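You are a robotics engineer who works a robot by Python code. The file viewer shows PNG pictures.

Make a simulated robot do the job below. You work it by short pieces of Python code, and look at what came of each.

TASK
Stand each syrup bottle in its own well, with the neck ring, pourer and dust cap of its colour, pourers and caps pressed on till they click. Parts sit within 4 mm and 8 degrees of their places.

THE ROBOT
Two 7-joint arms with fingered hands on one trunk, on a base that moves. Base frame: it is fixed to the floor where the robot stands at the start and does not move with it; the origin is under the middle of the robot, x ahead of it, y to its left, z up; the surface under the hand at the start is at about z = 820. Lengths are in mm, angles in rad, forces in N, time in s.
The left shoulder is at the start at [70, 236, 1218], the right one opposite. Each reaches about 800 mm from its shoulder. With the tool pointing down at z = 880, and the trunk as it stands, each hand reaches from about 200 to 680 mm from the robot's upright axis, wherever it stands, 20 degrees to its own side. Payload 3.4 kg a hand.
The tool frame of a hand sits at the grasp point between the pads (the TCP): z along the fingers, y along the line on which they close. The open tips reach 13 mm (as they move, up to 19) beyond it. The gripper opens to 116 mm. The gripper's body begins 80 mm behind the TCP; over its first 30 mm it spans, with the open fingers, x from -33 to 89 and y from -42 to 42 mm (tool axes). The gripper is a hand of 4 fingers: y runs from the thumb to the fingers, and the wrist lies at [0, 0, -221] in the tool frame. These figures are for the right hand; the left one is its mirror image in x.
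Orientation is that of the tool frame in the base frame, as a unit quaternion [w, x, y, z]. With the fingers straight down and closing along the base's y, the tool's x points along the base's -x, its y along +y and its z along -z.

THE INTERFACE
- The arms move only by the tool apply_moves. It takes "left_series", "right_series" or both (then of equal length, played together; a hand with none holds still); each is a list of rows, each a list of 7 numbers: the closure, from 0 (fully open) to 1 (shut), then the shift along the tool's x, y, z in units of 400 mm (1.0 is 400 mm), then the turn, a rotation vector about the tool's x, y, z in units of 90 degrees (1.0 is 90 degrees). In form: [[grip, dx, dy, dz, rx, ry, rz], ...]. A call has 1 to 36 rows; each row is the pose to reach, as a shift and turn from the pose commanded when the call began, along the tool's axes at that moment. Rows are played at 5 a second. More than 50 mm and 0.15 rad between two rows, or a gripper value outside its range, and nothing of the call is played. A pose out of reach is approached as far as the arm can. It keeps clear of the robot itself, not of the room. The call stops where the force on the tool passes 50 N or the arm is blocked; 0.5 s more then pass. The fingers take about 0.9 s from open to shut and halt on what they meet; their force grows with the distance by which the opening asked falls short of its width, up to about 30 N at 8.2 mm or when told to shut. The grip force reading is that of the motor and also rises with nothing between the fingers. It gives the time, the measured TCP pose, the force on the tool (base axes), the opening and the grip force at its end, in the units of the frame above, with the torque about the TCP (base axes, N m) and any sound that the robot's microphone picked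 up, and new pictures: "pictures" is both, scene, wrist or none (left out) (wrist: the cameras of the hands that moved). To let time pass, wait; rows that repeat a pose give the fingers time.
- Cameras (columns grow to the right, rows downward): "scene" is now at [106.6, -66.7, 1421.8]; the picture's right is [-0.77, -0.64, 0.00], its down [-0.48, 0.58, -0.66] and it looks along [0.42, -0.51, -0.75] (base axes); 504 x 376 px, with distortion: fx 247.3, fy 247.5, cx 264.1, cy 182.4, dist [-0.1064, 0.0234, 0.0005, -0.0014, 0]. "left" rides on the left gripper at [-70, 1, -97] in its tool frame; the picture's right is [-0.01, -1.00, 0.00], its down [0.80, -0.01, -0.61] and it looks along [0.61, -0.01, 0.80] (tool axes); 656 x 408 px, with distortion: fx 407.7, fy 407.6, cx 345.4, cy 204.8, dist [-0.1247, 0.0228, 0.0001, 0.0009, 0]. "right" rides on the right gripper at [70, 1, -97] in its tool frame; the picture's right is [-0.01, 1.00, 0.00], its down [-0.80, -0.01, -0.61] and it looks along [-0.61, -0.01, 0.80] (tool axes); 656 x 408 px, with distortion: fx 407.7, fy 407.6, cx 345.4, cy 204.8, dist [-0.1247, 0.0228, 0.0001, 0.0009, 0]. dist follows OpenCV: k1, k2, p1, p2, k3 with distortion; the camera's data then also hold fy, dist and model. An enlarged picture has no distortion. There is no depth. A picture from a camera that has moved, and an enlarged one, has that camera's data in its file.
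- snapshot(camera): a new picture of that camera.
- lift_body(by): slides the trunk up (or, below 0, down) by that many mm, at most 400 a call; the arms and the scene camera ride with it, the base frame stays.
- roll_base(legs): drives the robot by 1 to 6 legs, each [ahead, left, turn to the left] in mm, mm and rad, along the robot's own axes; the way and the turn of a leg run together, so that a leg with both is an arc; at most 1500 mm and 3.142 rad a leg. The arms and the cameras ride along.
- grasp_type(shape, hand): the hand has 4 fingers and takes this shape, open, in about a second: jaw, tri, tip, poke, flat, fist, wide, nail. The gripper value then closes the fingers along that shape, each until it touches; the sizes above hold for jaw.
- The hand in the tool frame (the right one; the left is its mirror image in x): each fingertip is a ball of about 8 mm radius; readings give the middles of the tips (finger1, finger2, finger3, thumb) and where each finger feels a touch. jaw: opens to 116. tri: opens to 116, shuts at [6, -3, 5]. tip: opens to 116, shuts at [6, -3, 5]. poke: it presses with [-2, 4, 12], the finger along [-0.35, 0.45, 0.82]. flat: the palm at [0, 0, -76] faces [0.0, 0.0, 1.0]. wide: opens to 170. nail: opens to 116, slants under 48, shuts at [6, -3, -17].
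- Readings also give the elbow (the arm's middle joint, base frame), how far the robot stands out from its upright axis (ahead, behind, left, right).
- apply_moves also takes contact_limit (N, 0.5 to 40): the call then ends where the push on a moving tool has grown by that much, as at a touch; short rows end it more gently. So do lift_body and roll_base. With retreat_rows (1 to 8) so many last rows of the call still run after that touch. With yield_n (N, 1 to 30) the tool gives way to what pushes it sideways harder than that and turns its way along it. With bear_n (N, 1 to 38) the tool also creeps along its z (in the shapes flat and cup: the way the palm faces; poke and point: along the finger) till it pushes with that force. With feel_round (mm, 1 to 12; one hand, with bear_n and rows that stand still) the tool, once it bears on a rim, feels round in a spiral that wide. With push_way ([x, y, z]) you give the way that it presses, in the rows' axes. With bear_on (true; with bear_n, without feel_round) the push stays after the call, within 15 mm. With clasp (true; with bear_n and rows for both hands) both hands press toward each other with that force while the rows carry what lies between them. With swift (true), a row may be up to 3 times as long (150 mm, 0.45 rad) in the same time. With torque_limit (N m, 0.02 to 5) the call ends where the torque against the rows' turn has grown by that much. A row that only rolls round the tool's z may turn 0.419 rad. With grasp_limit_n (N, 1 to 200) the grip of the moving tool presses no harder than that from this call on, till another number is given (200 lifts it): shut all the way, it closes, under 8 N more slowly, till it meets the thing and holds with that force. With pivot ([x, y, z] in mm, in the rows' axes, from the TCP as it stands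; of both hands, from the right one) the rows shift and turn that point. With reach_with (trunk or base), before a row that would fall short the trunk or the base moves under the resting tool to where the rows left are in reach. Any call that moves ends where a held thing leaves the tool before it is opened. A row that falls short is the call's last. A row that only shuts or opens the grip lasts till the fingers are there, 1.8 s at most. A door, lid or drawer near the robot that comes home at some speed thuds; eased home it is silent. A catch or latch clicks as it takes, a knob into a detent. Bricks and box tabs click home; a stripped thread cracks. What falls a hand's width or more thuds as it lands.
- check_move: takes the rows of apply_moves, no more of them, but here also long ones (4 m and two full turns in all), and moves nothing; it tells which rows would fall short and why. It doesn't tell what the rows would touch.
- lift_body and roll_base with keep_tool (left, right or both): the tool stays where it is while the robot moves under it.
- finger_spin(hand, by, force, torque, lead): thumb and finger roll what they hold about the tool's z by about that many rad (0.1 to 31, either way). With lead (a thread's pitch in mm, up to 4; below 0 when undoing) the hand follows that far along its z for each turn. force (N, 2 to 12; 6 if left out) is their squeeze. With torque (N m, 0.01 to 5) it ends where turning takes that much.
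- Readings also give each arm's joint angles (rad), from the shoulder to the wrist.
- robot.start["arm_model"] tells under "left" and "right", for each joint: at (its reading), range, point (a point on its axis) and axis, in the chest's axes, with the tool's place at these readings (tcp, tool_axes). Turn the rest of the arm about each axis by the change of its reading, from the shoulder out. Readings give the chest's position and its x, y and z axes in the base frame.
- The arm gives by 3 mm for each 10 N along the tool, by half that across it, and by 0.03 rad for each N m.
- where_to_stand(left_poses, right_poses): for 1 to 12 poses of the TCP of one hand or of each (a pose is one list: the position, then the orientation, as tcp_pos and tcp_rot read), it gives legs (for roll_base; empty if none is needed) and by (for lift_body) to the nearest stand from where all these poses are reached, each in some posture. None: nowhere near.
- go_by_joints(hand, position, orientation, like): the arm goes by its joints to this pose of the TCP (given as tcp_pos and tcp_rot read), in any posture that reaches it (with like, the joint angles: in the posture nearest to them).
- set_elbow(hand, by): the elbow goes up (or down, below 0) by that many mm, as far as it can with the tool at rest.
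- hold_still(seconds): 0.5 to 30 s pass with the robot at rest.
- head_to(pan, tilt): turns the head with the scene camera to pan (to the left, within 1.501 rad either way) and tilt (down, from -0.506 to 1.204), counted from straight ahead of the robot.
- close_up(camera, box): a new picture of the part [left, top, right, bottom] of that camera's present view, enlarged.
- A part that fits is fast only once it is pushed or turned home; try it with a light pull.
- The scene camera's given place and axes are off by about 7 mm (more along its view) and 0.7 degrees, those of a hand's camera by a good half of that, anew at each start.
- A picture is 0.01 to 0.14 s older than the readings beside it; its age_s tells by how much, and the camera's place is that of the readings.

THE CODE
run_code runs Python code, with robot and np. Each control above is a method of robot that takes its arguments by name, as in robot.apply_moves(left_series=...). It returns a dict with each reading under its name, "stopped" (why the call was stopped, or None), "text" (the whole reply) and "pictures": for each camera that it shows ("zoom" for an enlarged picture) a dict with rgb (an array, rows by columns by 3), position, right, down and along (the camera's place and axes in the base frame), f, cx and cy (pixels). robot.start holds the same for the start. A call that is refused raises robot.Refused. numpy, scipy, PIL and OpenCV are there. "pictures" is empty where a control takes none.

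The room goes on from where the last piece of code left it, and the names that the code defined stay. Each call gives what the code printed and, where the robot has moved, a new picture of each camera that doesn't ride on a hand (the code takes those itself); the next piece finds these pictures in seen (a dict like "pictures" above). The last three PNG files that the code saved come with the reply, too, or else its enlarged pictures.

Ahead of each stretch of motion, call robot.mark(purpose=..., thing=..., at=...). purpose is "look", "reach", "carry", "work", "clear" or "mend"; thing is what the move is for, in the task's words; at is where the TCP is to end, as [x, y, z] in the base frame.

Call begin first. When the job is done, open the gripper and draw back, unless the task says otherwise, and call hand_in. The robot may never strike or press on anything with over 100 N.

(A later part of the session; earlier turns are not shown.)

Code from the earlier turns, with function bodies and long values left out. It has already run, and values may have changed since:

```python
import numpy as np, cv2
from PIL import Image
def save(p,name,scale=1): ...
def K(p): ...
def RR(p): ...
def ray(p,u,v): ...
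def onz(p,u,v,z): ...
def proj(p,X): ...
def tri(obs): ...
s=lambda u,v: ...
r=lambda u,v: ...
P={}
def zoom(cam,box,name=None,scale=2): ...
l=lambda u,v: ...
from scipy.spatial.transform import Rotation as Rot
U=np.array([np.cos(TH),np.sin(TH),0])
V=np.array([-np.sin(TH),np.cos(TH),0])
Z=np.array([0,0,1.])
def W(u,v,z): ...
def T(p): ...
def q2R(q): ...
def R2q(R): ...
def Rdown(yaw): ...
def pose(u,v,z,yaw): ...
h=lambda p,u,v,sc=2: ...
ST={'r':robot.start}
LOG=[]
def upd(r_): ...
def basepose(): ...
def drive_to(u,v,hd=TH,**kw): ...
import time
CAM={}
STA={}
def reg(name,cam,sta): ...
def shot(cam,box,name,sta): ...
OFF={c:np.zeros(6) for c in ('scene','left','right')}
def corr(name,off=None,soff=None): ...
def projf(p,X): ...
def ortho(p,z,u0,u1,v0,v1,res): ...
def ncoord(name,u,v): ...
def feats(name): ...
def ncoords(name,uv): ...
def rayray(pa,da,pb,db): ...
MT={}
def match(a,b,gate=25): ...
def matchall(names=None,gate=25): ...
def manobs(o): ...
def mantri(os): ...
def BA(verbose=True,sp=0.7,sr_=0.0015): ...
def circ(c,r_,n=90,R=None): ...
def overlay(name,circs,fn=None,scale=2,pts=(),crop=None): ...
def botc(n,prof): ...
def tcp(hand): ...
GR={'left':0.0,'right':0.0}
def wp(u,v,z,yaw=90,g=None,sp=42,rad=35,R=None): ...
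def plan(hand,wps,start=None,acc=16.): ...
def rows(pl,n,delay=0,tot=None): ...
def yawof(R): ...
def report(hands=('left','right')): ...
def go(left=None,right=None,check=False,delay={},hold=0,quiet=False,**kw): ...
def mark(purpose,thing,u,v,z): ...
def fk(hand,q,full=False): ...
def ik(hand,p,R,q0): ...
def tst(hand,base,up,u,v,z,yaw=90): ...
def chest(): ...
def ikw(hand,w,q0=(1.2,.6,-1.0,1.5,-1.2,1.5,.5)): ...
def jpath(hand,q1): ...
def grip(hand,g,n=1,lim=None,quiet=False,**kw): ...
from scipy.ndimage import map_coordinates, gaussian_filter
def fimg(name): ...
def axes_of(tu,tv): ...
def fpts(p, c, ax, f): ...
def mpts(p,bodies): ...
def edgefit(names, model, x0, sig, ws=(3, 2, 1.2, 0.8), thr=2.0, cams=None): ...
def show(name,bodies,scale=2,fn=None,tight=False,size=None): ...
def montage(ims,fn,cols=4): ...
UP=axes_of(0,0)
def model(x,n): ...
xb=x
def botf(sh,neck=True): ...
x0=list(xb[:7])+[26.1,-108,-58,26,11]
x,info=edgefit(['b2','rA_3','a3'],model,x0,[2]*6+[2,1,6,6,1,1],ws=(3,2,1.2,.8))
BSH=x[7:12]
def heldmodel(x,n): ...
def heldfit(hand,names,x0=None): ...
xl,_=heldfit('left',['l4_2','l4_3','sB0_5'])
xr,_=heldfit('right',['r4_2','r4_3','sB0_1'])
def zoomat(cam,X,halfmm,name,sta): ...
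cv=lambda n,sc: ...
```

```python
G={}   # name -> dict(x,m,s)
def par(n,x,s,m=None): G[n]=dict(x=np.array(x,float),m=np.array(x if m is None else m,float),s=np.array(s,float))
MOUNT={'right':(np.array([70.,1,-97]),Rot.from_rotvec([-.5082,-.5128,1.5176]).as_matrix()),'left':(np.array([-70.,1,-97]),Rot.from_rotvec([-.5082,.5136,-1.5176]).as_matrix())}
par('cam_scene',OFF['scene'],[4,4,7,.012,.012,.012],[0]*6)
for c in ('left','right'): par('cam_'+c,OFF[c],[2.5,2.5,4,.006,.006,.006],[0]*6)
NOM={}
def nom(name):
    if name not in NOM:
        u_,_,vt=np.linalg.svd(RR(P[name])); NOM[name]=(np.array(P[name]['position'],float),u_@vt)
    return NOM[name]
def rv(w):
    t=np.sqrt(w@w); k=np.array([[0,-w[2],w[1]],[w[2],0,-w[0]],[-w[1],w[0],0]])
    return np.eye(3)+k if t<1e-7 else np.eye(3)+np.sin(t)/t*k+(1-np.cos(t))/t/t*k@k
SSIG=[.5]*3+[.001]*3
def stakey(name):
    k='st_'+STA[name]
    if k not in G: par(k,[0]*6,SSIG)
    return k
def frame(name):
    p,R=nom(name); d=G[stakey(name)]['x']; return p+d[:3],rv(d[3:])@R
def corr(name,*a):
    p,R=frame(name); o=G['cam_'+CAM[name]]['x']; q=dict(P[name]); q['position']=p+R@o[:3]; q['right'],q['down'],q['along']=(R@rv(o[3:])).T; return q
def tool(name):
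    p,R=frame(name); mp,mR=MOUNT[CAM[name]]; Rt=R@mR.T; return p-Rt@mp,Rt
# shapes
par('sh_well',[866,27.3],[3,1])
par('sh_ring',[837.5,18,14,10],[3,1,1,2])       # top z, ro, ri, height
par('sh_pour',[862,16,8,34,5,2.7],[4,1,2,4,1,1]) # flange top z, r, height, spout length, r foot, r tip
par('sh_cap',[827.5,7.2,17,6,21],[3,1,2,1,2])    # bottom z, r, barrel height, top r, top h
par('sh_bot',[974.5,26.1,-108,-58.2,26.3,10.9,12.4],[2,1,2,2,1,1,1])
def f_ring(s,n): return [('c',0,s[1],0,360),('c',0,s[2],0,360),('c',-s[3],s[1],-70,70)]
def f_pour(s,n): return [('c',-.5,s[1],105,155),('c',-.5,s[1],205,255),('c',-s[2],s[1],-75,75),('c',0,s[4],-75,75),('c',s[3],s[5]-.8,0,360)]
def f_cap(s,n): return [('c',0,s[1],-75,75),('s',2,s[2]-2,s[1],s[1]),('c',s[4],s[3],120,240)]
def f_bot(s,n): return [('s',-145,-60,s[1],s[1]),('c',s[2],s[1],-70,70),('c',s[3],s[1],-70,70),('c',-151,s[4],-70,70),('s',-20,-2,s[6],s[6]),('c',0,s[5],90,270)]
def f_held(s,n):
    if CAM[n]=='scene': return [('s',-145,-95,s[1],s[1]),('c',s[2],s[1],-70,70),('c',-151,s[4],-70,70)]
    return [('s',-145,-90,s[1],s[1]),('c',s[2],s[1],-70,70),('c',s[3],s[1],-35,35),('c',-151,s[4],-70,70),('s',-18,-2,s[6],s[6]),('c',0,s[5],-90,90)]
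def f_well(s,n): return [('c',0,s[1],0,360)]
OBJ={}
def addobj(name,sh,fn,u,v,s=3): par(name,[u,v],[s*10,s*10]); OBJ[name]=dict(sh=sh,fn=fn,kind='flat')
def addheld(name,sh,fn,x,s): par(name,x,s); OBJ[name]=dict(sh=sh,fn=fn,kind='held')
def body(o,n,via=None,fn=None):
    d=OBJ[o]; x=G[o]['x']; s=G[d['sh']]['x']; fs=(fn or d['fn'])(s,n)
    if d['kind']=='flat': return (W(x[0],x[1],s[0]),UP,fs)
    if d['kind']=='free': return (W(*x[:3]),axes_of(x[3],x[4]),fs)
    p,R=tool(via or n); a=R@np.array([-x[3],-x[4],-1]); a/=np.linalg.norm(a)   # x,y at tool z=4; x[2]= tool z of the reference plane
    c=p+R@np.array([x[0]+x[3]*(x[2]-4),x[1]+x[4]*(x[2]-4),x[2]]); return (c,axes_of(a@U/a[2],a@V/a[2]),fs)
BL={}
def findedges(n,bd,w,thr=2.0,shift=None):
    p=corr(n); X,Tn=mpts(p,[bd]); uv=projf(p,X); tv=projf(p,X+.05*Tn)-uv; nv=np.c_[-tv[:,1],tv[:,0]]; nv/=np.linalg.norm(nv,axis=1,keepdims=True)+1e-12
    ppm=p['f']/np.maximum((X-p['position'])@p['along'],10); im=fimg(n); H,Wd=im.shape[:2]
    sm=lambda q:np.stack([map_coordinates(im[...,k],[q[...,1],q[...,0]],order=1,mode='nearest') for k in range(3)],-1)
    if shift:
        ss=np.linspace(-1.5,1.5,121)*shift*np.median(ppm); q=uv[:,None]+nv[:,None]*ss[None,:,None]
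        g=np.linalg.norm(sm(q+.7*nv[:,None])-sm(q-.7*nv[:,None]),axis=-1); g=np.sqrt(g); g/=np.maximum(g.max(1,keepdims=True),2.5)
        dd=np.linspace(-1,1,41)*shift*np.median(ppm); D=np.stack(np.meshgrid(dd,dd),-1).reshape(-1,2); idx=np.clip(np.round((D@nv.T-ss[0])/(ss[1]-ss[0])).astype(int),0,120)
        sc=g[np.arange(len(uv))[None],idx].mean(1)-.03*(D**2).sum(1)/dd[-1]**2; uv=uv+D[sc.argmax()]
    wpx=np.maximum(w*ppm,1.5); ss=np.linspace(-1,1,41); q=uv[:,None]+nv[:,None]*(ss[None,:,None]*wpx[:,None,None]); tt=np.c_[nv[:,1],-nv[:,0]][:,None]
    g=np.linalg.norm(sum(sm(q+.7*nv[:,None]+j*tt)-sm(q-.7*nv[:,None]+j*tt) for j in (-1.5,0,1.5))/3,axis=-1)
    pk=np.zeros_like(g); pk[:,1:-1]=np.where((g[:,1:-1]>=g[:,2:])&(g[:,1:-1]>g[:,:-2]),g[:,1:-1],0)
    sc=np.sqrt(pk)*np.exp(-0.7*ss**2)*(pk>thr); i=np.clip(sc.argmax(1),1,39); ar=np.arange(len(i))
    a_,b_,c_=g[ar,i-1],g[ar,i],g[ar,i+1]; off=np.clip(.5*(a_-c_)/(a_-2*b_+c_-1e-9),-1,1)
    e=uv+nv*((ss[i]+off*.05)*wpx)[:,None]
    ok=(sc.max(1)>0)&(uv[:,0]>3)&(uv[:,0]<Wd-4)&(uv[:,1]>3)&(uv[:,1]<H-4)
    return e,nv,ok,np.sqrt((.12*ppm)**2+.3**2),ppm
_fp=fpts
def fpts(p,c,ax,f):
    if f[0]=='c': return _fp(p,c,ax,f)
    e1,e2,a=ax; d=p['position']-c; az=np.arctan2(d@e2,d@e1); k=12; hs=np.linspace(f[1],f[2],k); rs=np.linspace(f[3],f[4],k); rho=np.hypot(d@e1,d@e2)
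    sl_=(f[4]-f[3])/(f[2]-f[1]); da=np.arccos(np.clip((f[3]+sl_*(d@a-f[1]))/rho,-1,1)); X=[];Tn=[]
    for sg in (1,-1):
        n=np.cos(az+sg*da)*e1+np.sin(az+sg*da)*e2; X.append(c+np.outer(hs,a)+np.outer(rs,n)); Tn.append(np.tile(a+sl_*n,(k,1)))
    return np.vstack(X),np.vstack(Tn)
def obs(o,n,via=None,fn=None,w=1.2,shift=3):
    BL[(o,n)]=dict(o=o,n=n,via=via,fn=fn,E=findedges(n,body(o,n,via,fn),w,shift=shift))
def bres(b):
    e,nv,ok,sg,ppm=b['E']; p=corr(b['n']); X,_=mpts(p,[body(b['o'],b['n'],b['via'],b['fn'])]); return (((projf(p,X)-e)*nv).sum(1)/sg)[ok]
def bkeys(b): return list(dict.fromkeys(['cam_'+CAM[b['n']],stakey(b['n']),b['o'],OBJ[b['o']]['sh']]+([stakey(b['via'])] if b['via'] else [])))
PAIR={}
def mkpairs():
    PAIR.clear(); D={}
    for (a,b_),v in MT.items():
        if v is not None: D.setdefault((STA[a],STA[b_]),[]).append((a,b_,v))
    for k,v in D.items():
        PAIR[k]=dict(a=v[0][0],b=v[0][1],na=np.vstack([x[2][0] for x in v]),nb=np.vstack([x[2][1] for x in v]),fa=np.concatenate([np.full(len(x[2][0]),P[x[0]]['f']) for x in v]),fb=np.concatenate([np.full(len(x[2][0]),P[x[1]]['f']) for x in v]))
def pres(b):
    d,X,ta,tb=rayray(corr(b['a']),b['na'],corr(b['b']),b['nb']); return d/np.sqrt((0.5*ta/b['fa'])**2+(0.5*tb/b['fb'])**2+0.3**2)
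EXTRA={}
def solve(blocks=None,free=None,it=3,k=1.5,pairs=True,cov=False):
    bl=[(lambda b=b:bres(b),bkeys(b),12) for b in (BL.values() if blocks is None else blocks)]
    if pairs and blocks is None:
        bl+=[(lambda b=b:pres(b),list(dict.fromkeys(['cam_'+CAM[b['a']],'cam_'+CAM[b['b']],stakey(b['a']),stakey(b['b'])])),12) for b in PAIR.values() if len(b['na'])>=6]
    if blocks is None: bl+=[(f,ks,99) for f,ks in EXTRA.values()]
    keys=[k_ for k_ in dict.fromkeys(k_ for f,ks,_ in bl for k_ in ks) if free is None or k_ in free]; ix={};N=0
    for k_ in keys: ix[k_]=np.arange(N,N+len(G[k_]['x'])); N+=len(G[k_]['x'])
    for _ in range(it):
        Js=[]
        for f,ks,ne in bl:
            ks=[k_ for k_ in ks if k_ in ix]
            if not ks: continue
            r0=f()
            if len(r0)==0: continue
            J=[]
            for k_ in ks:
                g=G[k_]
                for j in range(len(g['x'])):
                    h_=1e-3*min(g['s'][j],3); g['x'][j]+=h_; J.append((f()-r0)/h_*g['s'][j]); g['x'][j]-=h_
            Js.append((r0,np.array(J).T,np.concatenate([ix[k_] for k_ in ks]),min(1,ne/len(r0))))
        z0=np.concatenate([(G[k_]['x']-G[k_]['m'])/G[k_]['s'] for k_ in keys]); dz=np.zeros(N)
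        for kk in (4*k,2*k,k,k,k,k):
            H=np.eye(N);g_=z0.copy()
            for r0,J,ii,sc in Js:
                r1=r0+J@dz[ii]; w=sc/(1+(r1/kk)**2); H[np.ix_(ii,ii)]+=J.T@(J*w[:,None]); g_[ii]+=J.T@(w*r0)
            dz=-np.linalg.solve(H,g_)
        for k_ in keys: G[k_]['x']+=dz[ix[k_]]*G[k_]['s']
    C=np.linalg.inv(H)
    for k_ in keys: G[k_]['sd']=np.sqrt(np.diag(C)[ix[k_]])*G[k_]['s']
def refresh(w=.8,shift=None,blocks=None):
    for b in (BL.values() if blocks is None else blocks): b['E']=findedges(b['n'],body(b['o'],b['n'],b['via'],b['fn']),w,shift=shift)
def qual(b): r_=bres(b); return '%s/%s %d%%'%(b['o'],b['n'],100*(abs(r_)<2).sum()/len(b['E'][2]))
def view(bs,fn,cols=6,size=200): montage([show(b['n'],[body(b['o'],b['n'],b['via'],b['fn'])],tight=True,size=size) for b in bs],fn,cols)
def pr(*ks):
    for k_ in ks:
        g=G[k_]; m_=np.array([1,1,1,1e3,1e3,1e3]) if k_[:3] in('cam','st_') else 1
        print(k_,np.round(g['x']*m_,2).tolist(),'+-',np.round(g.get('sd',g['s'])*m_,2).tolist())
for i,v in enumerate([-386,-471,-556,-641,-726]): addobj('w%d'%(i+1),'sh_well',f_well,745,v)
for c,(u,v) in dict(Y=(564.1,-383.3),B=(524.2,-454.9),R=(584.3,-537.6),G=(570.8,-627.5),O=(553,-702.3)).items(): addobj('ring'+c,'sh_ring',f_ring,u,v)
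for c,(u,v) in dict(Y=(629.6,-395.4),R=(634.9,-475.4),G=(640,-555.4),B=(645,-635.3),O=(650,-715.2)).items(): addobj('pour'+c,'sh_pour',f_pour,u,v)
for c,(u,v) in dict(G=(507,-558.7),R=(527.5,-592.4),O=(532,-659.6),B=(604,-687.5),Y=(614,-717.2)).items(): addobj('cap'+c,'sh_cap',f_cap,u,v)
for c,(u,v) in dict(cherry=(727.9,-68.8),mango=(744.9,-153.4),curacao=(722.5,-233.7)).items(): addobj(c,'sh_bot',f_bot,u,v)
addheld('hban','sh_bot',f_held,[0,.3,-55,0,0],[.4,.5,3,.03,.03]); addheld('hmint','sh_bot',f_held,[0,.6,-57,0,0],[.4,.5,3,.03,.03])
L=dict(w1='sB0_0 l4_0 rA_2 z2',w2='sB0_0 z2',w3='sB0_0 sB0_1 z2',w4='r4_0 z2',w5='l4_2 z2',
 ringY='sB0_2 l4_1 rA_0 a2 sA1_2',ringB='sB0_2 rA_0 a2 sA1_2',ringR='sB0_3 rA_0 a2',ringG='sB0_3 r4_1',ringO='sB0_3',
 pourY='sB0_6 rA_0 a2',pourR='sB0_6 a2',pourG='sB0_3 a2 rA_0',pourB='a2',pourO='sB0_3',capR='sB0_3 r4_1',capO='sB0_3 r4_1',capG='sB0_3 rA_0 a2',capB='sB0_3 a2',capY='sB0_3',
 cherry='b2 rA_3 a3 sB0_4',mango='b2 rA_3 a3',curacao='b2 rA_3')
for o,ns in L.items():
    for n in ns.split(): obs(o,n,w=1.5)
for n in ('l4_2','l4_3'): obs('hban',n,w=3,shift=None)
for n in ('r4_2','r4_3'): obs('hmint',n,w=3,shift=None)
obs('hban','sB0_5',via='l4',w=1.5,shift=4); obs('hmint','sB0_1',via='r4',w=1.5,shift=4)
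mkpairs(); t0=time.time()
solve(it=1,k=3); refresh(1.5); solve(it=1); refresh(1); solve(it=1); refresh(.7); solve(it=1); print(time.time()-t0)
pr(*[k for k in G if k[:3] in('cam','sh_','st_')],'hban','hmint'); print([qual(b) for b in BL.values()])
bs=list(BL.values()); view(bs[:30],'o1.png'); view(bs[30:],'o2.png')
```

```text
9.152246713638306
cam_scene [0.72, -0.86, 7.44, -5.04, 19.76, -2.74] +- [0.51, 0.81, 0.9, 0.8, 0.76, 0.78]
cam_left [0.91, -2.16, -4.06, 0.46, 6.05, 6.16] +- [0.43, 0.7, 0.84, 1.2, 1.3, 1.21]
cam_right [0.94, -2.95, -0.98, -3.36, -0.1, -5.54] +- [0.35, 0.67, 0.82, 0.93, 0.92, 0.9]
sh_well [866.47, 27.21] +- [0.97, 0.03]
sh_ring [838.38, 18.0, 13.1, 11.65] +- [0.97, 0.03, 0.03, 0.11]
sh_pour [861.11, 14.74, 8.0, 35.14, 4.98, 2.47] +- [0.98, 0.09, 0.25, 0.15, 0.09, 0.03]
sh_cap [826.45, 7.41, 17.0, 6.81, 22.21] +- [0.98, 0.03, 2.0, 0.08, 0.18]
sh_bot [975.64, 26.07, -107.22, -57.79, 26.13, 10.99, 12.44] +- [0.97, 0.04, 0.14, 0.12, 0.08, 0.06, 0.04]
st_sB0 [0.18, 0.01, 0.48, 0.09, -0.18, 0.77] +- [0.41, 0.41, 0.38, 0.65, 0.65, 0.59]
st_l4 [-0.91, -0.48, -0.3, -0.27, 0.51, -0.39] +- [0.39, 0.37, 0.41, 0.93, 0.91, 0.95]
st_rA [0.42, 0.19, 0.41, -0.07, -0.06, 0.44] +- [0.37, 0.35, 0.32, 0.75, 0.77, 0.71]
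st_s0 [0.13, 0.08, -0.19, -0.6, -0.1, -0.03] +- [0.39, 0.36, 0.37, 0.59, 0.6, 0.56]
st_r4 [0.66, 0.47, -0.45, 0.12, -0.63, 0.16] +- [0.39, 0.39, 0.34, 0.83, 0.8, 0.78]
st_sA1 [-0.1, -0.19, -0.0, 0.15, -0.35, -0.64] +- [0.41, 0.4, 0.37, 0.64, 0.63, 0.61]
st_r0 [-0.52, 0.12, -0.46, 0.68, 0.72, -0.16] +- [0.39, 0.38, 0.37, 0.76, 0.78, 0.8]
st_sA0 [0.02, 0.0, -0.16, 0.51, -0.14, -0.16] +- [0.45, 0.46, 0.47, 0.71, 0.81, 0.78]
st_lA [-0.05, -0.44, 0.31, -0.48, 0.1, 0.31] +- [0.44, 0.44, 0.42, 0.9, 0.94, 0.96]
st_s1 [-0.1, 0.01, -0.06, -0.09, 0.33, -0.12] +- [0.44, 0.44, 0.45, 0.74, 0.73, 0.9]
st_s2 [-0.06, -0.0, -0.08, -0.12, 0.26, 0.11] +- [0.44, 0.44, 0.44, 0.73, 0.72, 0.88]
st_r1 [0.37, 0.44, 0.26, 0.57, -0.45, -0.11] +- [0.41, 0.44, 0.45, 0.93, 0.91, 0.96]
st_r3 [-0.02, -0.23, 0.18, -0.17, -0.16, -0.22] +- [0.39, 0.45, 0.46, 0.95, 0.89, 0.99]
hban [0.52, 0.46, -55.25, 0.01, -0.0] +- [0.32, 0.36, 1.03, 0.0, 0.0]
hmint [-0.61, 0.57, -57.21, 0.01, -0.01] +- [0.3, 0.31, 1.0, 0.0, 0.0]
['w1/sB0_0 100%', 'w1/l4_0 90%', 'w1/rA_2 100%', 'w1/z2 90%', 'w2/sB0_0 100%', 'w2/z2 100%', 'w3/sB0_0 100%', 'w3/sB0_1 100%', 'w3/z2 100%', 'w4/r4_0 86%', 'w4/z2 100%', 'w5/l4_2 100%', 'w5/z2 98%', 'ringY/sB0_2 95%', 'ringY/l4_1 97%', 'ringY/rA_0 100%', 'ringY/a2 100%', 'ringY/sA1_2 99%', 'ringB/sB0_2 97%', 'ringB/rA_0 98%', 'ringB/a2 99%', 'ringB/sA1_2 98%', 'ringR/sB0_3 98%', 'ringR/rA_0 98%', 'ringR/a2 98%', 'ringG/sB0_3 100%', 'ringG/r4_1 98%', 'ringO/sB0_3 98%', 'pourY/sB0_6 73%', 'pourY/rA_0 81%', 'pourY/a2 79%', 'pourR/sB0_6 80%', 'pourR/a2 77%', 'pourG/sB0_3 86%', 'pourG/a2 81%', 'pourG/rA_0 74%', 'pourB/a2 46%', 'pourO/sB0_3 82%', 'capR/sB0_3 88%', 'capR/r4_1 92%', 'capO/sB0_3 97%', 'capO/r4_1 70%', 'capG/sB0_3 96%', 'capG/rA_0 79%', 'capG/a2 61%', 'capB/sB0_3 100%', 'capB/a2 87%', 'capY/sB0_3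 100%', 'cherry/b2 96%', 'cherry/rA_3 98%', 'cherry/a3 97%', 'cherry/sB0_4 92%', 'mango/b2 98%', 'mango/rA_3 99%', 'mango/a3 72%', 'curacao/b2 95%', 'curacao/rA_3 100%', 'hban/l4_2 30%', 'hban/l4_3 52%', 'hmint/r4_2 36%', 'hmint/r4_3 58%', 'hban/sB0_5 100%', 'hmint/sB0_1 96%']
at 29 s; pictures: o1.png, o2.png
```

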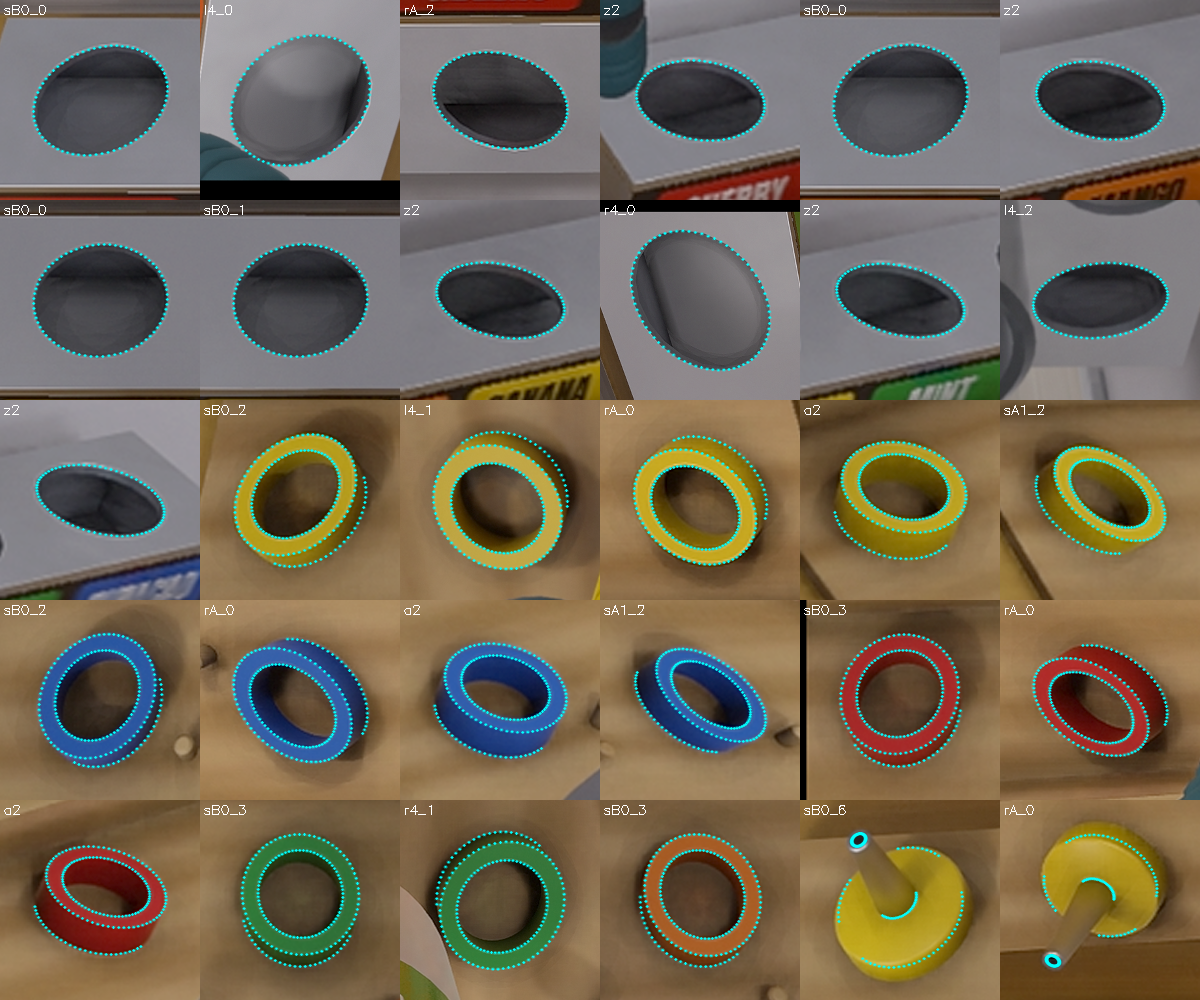

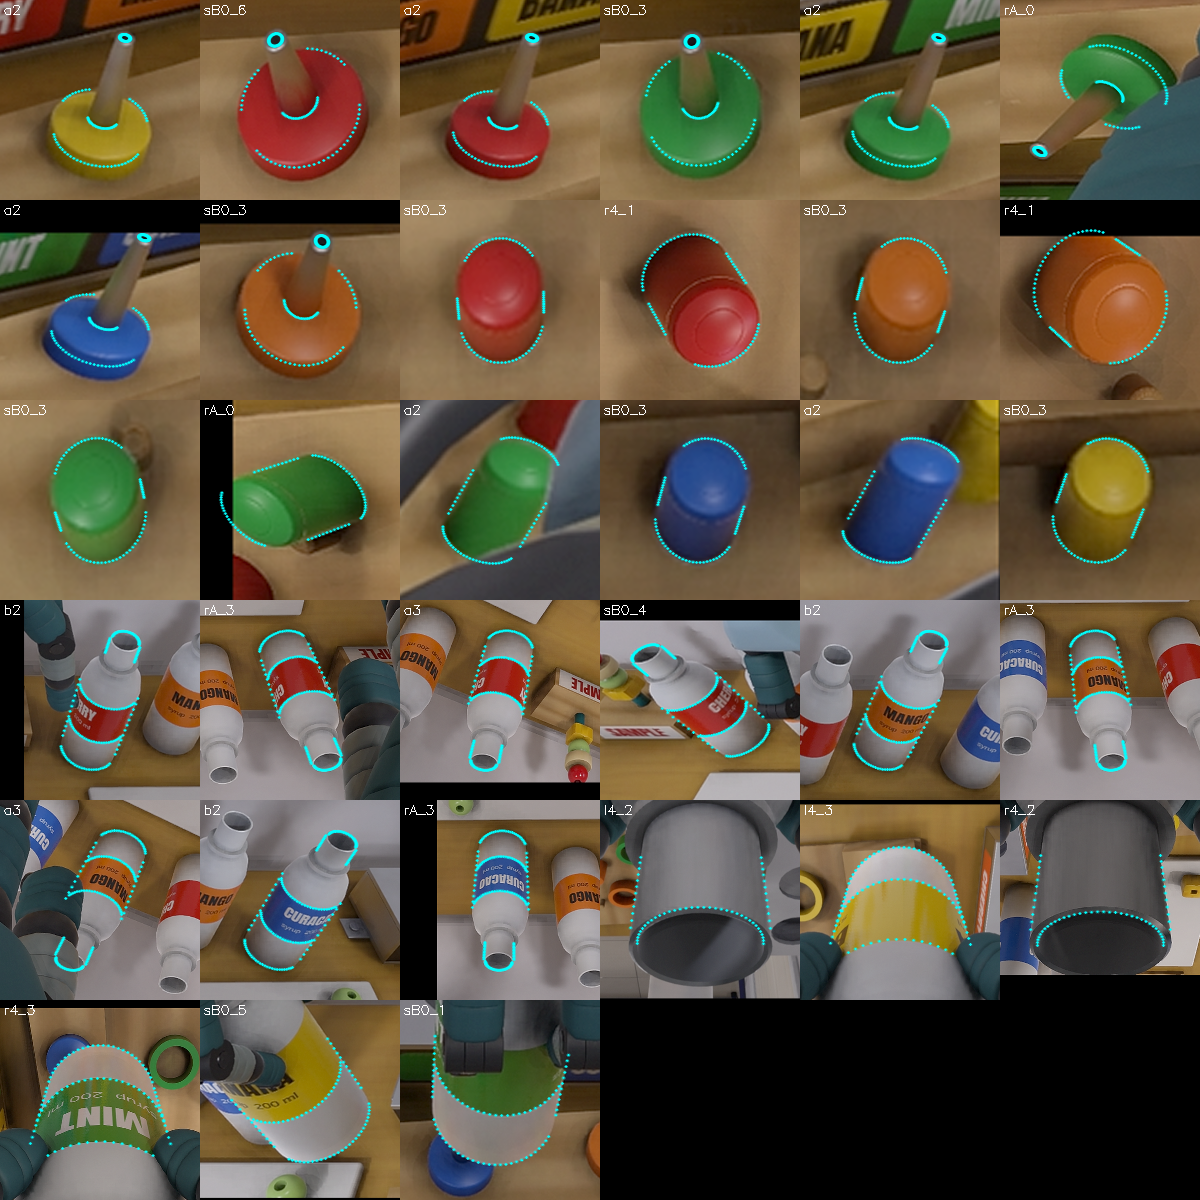

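```python
CMD={'left':tool('l4'),'right':tool('r4')}
CNT={'left':4,'right':4,'scene':10}
def look(cam):
    CNT[cam]+=1; n=cam[0]+str(CNT[cam]); shot(cam,None,n,n); stakey(n); return n
def go(left=None,right=None,check=False,delay={},hold=0,quiet=False,**kw):
    pls={hd:plan(hd,w,CMD[hd]) for hd,w in (('left',left),('right',right)) if w}
    n=max(max(1,int(np.ceil(p['T'])))+delay.get(hd,0) for hd,p in pls.items())
    ser={hd+'_series':rows(p,n-delay.get(hd,0),delay.get(hd,0),n+hold) for hd,p in pls.items()}
    if check: r_=robot.check_move(**ser); print(n,'rows;',r_['text'].split('\n')[0]); return r_
    r_=upd(robot.apply_moves(**ser,**kw))
    for hd in pls:
        GR[hd]=ser[hd+'_series'][-1][0]; w=(left if hd=='left' else right)[-1]
        CMD[hd]=(w['p'].copy(),w['R'].copy())
        if r_['stopped'] or 'bear_n' in kw or 'yield_n' in kw or np.linalg.norm(tcp(hd)[0]-w['p'])>8: CMD[hd]=tool(look(hd))
    if not quiet or r_['stopped']: report(list(pls))
    return r_
def report(hands=('left','right')):
    r_=ST['r']; print('t',r_['t'],'stopped:',r_['stopped'])
    for hd in hands:
        p,R=tcp(hd); print(' ',hd,T(p),'yaw %.1f'%yawof(R),'tilt',np.degrees(T(R[:,2])[:2]),'F',T(r_[hd+'_force']),'gap',r_[hd+'_finger_gap'],'gf',r_[hd+'_finger_force'],'j',np.round(r_[hd+'_joint angles'],2).tolist())
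    known=('t:','left_tcp','right_tcp','left_force','right_force','left_ft','right_ft','left_finger_','right_finger_','left_shape','right_shape','left_fingertips','right_fingertips','left_joint','right_joint','left_elbow','right_elbow','trunk travel','robot x','stands out','chest ','head pan','left joints allow','right joints allow')+tuple(h_+s_ for h_ in ('left','right') if h_ not in hands for s_ in ('_touch','_mean'))
    for ln in r_['text'].split('\n'):
        if not ln.startswith(known): print('  >',ln)
def inhand(o,h):
    x=G[o]['x']; a=np.array([-x[3],-x[4],-1]); a/=np.linalg.norm(a)
    return np.array([x[0]+x[3]*(x[2]-4),x[1]+x[4]*(x[2]-4),x[2]])+h*a,a
def ppose(o,h,u,v,z,yaw=90,axis=None,**kw):
    c,a=inhand(o,h); R0=Rdown(np.radians(yaw)); ax=Z if axis is None else axis; R=rv(np.cross(R0@a,ax))@R0
    t=T(W(u,v,z)-R@c); return wp(*t,R=R,**kw)
pr('w1','w2','w3','w4','w5'); print(G['hmint']['x'].tolist(),G['hban']['x'].tolist())
w4=G['w4']['x']; HB=-153
path=[ppose('hmint',HB,w4[0]-10,w4[1],925,sp=35,rad=40),ppose('hmint',HB,w4[0],w4[1],877,sp=25)]
go(right=path,check=True)
mark('carry','mint syrup bottle',w4[0],w4[1],922)
go(right=path)
n=look('right'); print('cam-derived tool',T(tool(n)[0]),'cmd',T(CMD['right'][0]))
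shot('right',[200,0,500,190],n+'_0',n); s_=look('scene'); zoomat('scene',W(w4[0],w4[1],885),60,s_+'_0',s_)
show(n+'_0',[body('hmint',n),body('w4',n)],1.5,'o1.png'); show(s_+'_0',[body('hmint',s_,via=n),body('w4',s_)],2,'o2.png')
```

```text
w1 [743.94, -385.74] +- [0.39, 0.35]
w2 [743.95, -470.75] +- [0.43, 0.37]
w3 [744.14, -555.74] +- [0.46, 0.4]
w4 [743.89, -640.86] +- [0.49, 0.45]
w5 [744.1, -725.85] +- [0.57, 0.54]
[-0.610459108764048, 0.5694754757278027, -57.205836031200995, 0.005864844855995968, -0.007714037127188487] [0.5160816755519406, 0.45542240002967005, -55.24783717096557, 0.007392825037337707, -0.0023063292336909648]
8 rows; every row is in reach
t 31.2 stopped: None
  right [ 742.6 -640.5  973.4] yaw 90.1 tilt [-0.4  0.5] F [ 0.1  0.3 -0.6] gap 33.2 gf 20.0 j [1.72, 0.31, -1.83, 1.43, -1.39, 1.37, 1.08]
  > right_touch: [[14.6, 19.2, 3.8], [-15.0, 21.8, 3.9], [-15.4, -20.9, 3.9], [16.4, -18.8, 4.5]]
cam-derived tool [ 743.7 -639.8  972.1] cmd [ 744.5 -641.5  972.8]
at 31 s; pictures: scene, o1.png, o2.png
```

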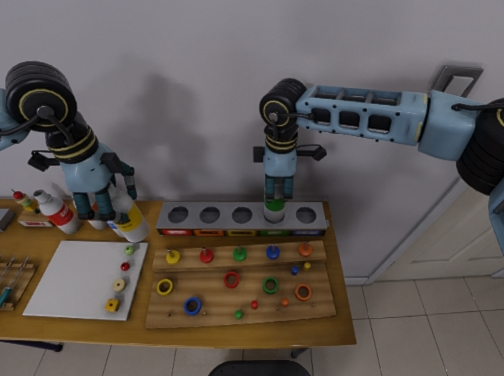

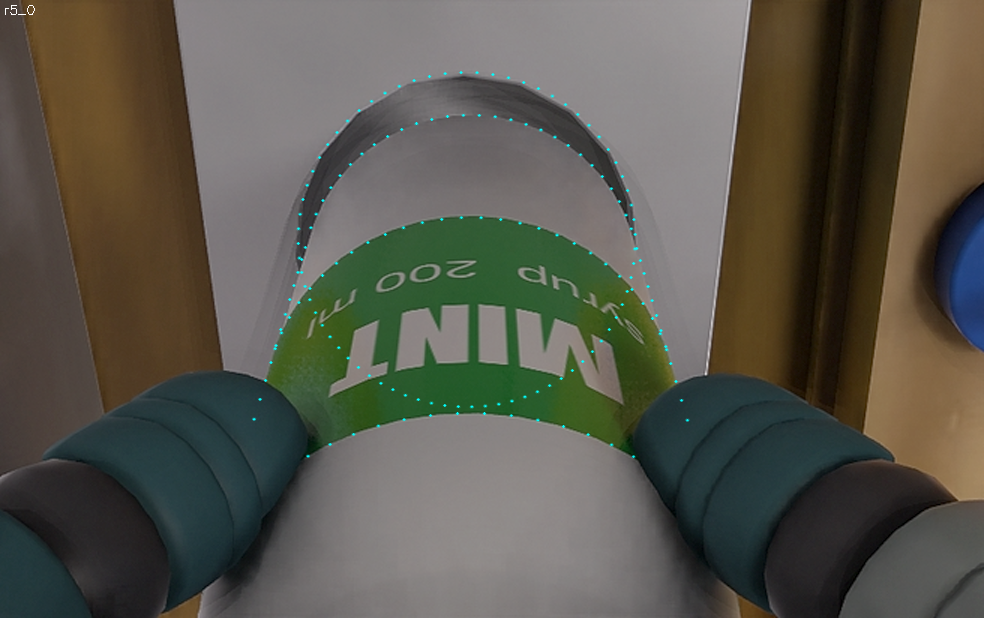

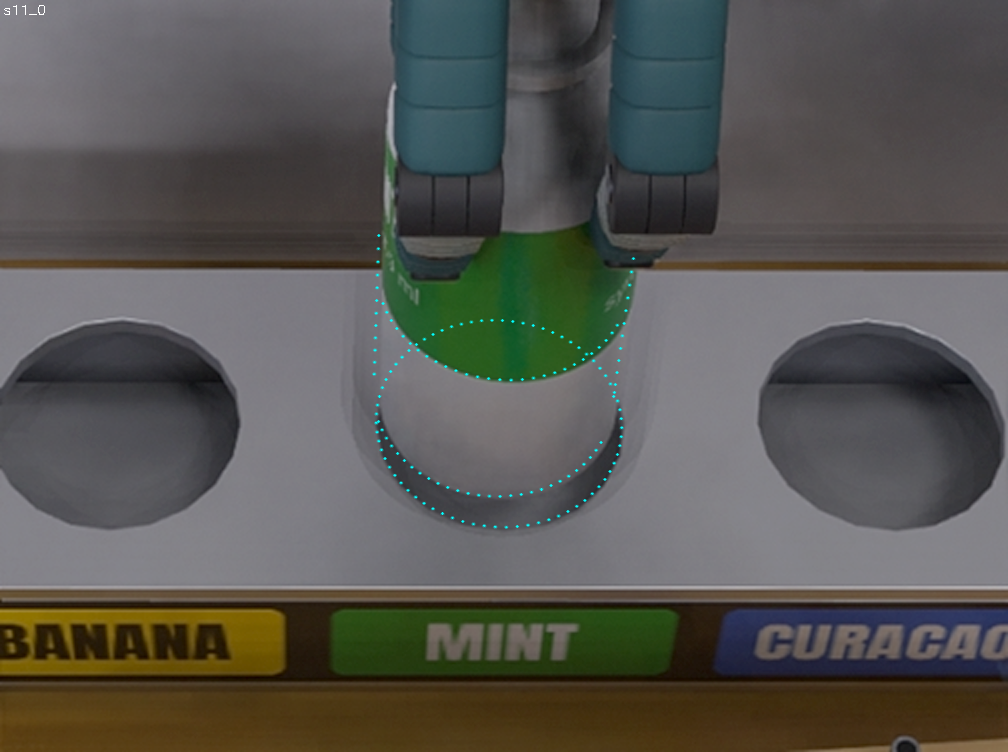

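```python
f_wellnear=lambda s,n:[('c',0,s[1],-75,75)]
def heldpt(o,n,h): c,ax,_=body(o,n); return c+h*ax[2],ax[2]
def wellcheck(o,w_,n,s_):
    obs(o,n+'_0',w=1,shift=1.5); obs(w_,n+'_0',fn=f_wellnear,w=1,shift=2); obs(o,s_+'_0',via=n,w=1,shift=2); obs(w_,s_+'_0',fn=f_wellnear,w=1,shift=2)
    bs=[BL[k] for k in ((o,n+'_0'),(w_,n+'_0'),(o,s_+'_0'),(w_,s_+'_0'))]
    solve(it=1); refresh(.7,blocks=bs); solve(it=1); print([qual(b) for b in bs]); pr('st_'+n,'st_'+s_)
    c,a=heldpt(o,n,HB); d=T(c)[:2]-G[w_]['x']; print('bottom',T(c),'minus well',np.round(d,2),'tilt',np.degrees(T(a)[:2]),'tool-cmd',T(tool(n)[0]-CMD[CAM[n]][0])); return d,bs
d,bs=wellcheck('hmint','w4',n,s_); view(bs,'o1.png',4,300)
```

```text
['hmint/r5_0 56%', 'w4/r5_0 93%', 'hmint/s11_0 88%', 'w4/s11_0 100%']
st_r5 [-0.28, -0.35, 0.33, -0.01, 0.08, 0.02] +- [0.35, 0.34, 0.34, 0.93, 0.92, 0.99]
st_s11 [0.21, 0.04, 0.11, -0.16, -0.52, 0.23] +- [0.43, 0.43, 0.47, 0.77, 0.75, 0.92]
bottom [ 743.1 -639.5  876.8] minus well [-0.8  1.1] tilt [-0.1 -0.1] tool-cmd [-0.9  1.2 -0.4]
at 31 s; pictures: o1.png
```

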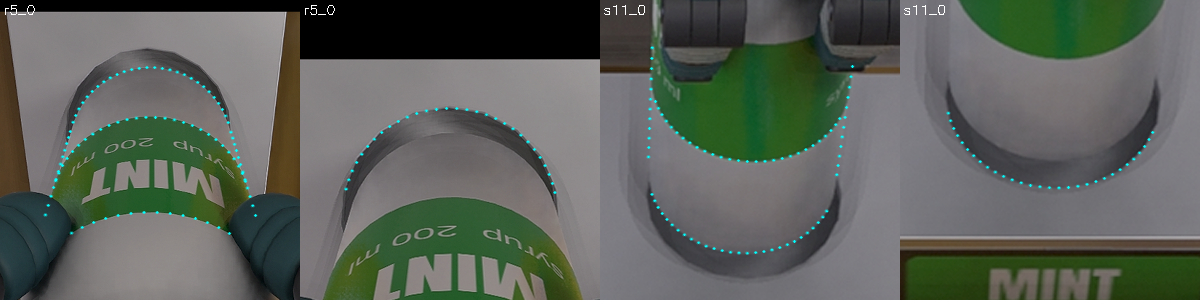

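```python
def rel(hand,du,dv,dz,**kw):
    p,R=CMD[hand]; t=T(p); return wp(t[0]+du,t[1]+dv,t[2]+dz,R=R,**kw)
z0=876.8
go(right=[rel('right',-d[0],-d[1],-4,sp=5,rad=0),rel('right',-d[0],-d[1],831-z0,sp=5,rad=0),rel('right',-d[0],-d[1],820-z0,sp=1.5)],contact_limit=4)
n=look('right'); print('bottom',T(heldpt('hmint',n,HB)[0]),ST['r']['right_ft_torque'])
s_=look('scene'); zoomat('scene',W(w4[0],w4[1],885),70,s_+'_0',s_); show(s_+'_0',[body('hmint',s_,via=n),body('w4',s_)],2,'o2.png'); show(n,[body('hmint',n)],1.5,'o1.png')
```

```text
t 34.7 stopped: stopped in row 15 (right hand): the force on the tool changed by as much as was asked; the commanded pose now lies on the row's line, as far along as the tool got
  right [ 745.1 -640.8  923.9] yaw 90.1 tilt [-0.4  0.5] F [ 0.4 -0.6 -0.2] gap 33.2 gf 20.3 j [1.63, 0.29, -1.87, 1.39, -1.45, 1.3, 1.08]
  > right_touch: [[14.9, 19.2, 3.9], [-14.7, 21.4, 4.0], [-14.6, -21.3, 4.6], [15.3, -18.7, 4.1]]
  > stopped in row 15 (right hand): the force on the tool changed by as much as was asked; the commanded pose now lies on the row's line, as far along as the tool got
bottom [ 744.6 -642.   827.3] [0.0, 0.0, 0.02]
at 35 s; pictures: scene, o2.png, o1.png
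```

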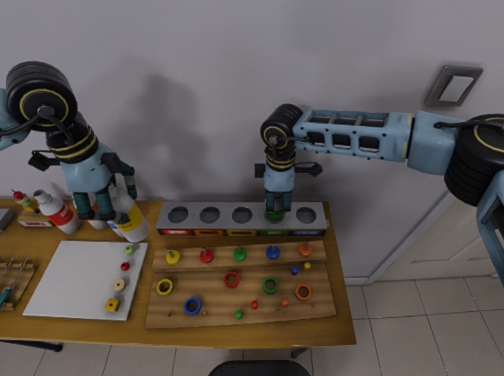

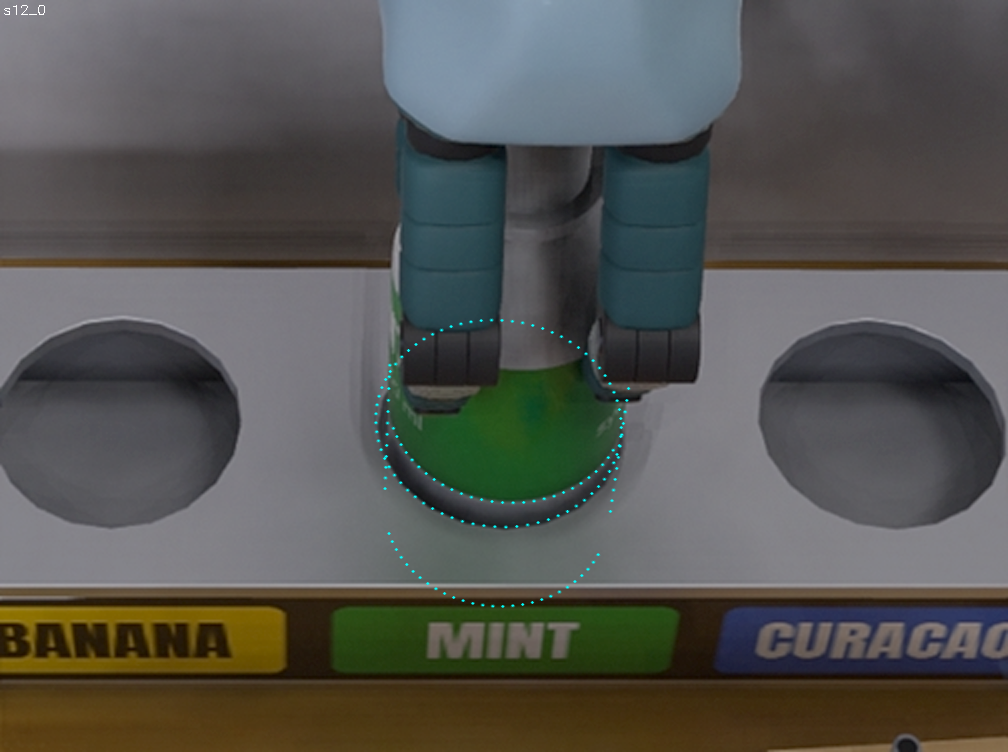

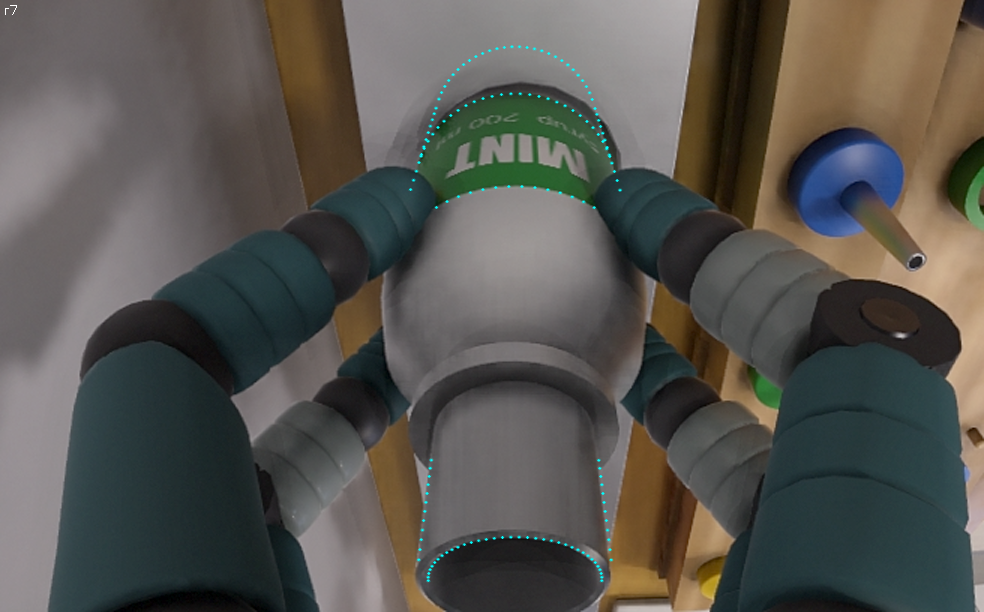

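```python
mark('clear','mint syrup bottle',560,-850,1030)
grip('right',.45,quiet=True)
w3=G['w3']['x']; t=T(CMD['right'][0])
pl=[ppose('hban',HB,w3[0]-10,w3[1]+10,930,sp=38,rad=40),ppose('hban',HB,w3[0],w3[1],877,sp=25)]
prr=[wp(t[0],t[1],1040,sp=35,rad=35),wp(560,-850,1040)]
go(left=pl,right=prr,delay={'left':5},check=True)
mark('carry','banana syrup bottle',w3[0],w3[1],922)
go(left=pl,right=prr,delay={'left':5})
n=look('left'); shot('left',[200,0,500,190],n+'_0',n); s_=look('scene'); zoomat('scene',W(w3[0],w3[1],885),60,s_+'_0',s_)
d,bs=wellcheck('hban','w3',n,s_); view(bs,'o1.png',4,300); save(P[n],'o2.png',1.5)
```

```text
16 rows; every row is in reach
t 41.1 stopped: None
  left [ 744.  -556.7  976.3] yaw 89.9 tilt [-0.1  0.6] F [-0.2 -0.  -0.9] gap 33.5 gf 13.5 j [1.56, 0.34, -1.62, 1.44, -1.57, 1.52, 1.09]
  right [ 559.7 -848.1 1039. ] yaw 90.1 tilt [ 0.1 -0.1] F [-0.   0.4  1.3] gap 63.8 gf 0.1 j [1.97, 1.38, -1.8, 2.46, -1.4, 1.62, 1.08]
  > left_touch: [[-15.2, 19.3, 4.0], [15.0, 22.0, 4.7], [14.8, -20.9, 4.2], [-16.4, -19.4, 4.3]]
['hban/l5_0 57%', 'w3/l5_0 90%', 'hban/s13_0 96%', 'w3/s13_0 100%']
st_l5 [-0.15, 0.07, 0.11, -0.14, 0.25, -0.04] +- [0.35, 0.34, 0.36, 0.91, 0.93, 1.0]
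st_s13 [0.17, 0.01, 0.1, 0.08, -0.59, 0.12] +- [0.43, 0.42, 0.47, 0.78, 0.71, 0.91]
bottom [ 744.9 -556.8  878.4] minus well [ 0.7 -1.3] tilt [ 0.1 -0.2] tool-cmd [ 0.9 -1.6  1.4]
at 41 s; pictures: scene, o1.png, o2.png
```

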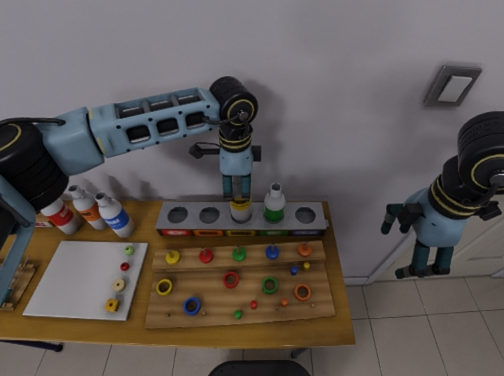

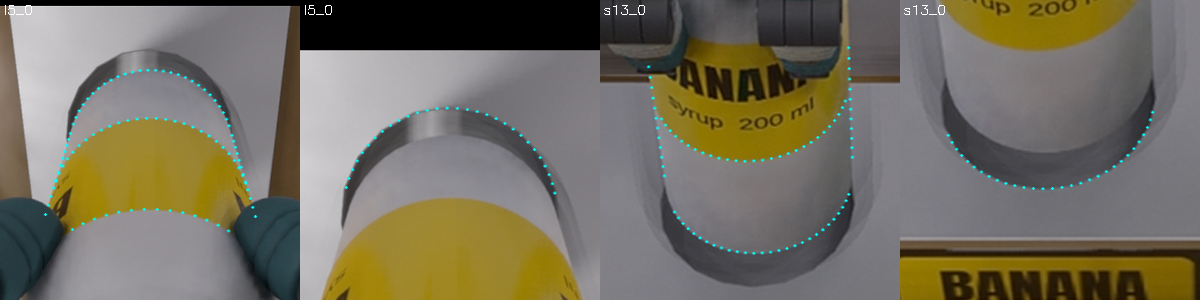

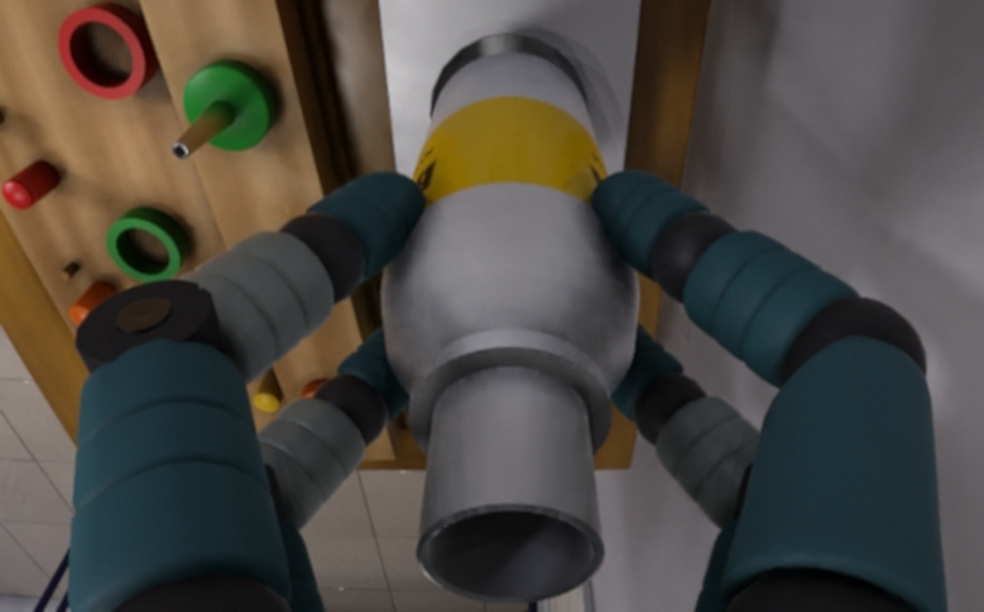

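```python
def lower_bottle(hand,o,n,d):
    z0=heldpt(o,n,HB)[0][2]
    go(**{hand:[rel(hand,-d[0],-d[1],-4,sp=5,rad=0),rel(hand,-d[0],-d[1],831-z0,sp=5,rad=0),rel(hand,-d[0],-d[1],822-z0,sp=1.5)]},contact_limit=4)
    n=look(hand); c=T(heldpt(o,n,HB)[0]); print('bottom',c); return c
c=lower_bottle('left','hban',n,d)
pr('cherry','mango','curacao')
cu=G['curacao']['x']; w5=G['w5']['x']
go(left=[wp(700,-556,1030),wp(670,-700,1020),wp(w5[0],w5[1],1000),wp(w5[0],w5[1],920)],check=True)
go(left=[wp(700,-556,1030),wp(728,-69,1020),wp(728,-69,920)],check=True)
if c[2]<830:
    mark('clear','banana syrup bottle',744,-556,1020)
    grip('left',.45,quiet=True); t=T(CMD['left'][0])
    mark('reach','curacao syrup bottle',cu[0],cu[1],920)
    go(left=[wp(t[0],t[1],1035,sp=35,rad=35),wp(cu[0],cu[1],1035,g=.42,rad=30),wp(cu[0],cu[1],1000,sp=30)])
    n=look('left'); show(n,[body('curacao',n),body('mango',n)],1.5,'o1.png')
```

```text
t 44.8 stopped: stopped in row 16 (left hand): the force on the tool changed by as much as was asked; the commanded pose now lies on the row's line, as far along as the tool got
  left [ 742.5 -555.   924.3] yaw 89.9 tilt [0.  0.5] F [ 0.4 -0.6  2.3] gap 33.3 gf 20.3 j [1.48, 0.33, -1.67, 1.41, -1.64, 1.44, 1.09]
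  > left_touch: [[-14.8, 19.8, 3.8], [14.1, 21.3, 4.3], [15.5, -21.1, 4.3], [-15.7, -18.7, 4.1]]
  > stopped in row 16 (left hand): the force on the tool changed by as much as was asked; the commanded pose now lies on the row's line, as far along as the tool got
bottom [ 743.3 -556.4  826.4]
cherry [726.31, -69.54] +- [0.38, 0.3]
mango [742.89, -153.79] +- [0.37, 0.29]
curacao [720.43, -233.6] +- [0.36, 0.29]
12 rows; every row is in reach
19 rows; every row is in reach
t 50.1 stopped: None
  left [ 720.3 -233.7  999.6] yaw 89.9 tilt [0. 0.] F [ 0.5 -0.8 -1. ] gap 67.0 gf 0.1 j [1.56, 1.21, -1.56, 1.68, -1.57, 1.57, 0.47]
at 50 s; pictures: scene, o1.png
```

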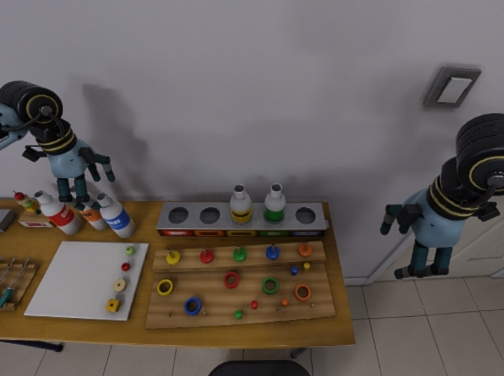

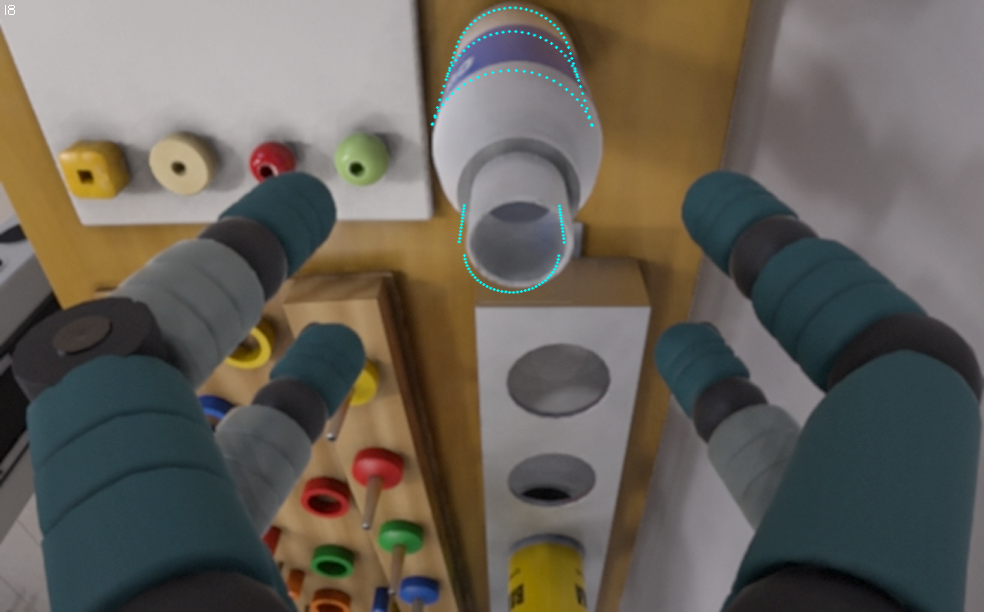

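```python
f_bottop=lambda s,n:[('c',s[2],s[1],-50,50),('c',s[3],s[1],-50,50),('c',0,s[6],95,265),('c',-24,16.2,-70,70),('s',-18,-2,s[6],s[6])]
def botcheck(o,n,extra=()):
    hand=CAM[n]; shot(hand,[170,0,510,212],n+'_0',n); obs(o,n+'_0',fn=f_bottop,w=1,shift=3); bs=[BL[(o,n+'_0')]]
    for e in extra: obs(e,n,w=1,shift=3); bs.append(BL[(e,n)])
    solve(it=1); refresh(.7,blocks=bs); solve(it=1); print([qual(b) for b in bs]); pr('st_'+n,o)
    d=T(tool(n)[0])[:2]-G[o]['x']; print('tool minus bottle',d,'tool-cmd',T(tool(n)[0]-CMD[hand][0])); return d,bs
d,bs=botcheck('curacao',n,['w1','w2']); view(bs,'o1.png',3,350); pr('cam_left')
```

```text
['curacao/l8_0 100%', 'w1/l8 100%', 'w2/l8 94%']
st_l8 [-1.54, -0.55, 0.5, -1.61, 0.56, 0.83] +- [0.31, 0.3, 0.33, 0.8, 0.87, 0.84]
curacao [721.02, -233.5] +- [0.33, 0.27]
tool minus bottle [-1.3  0.5] tool-cmd [-0.7  0.5 -1.9]
cam_left [0.26, -1.93, -4.26, -0.47, 7.62, 6.03] +- [0.36, 0.65, 0.81, 0.87, 1.04, 1.06]
at 50 s; pictures: o1.png
```

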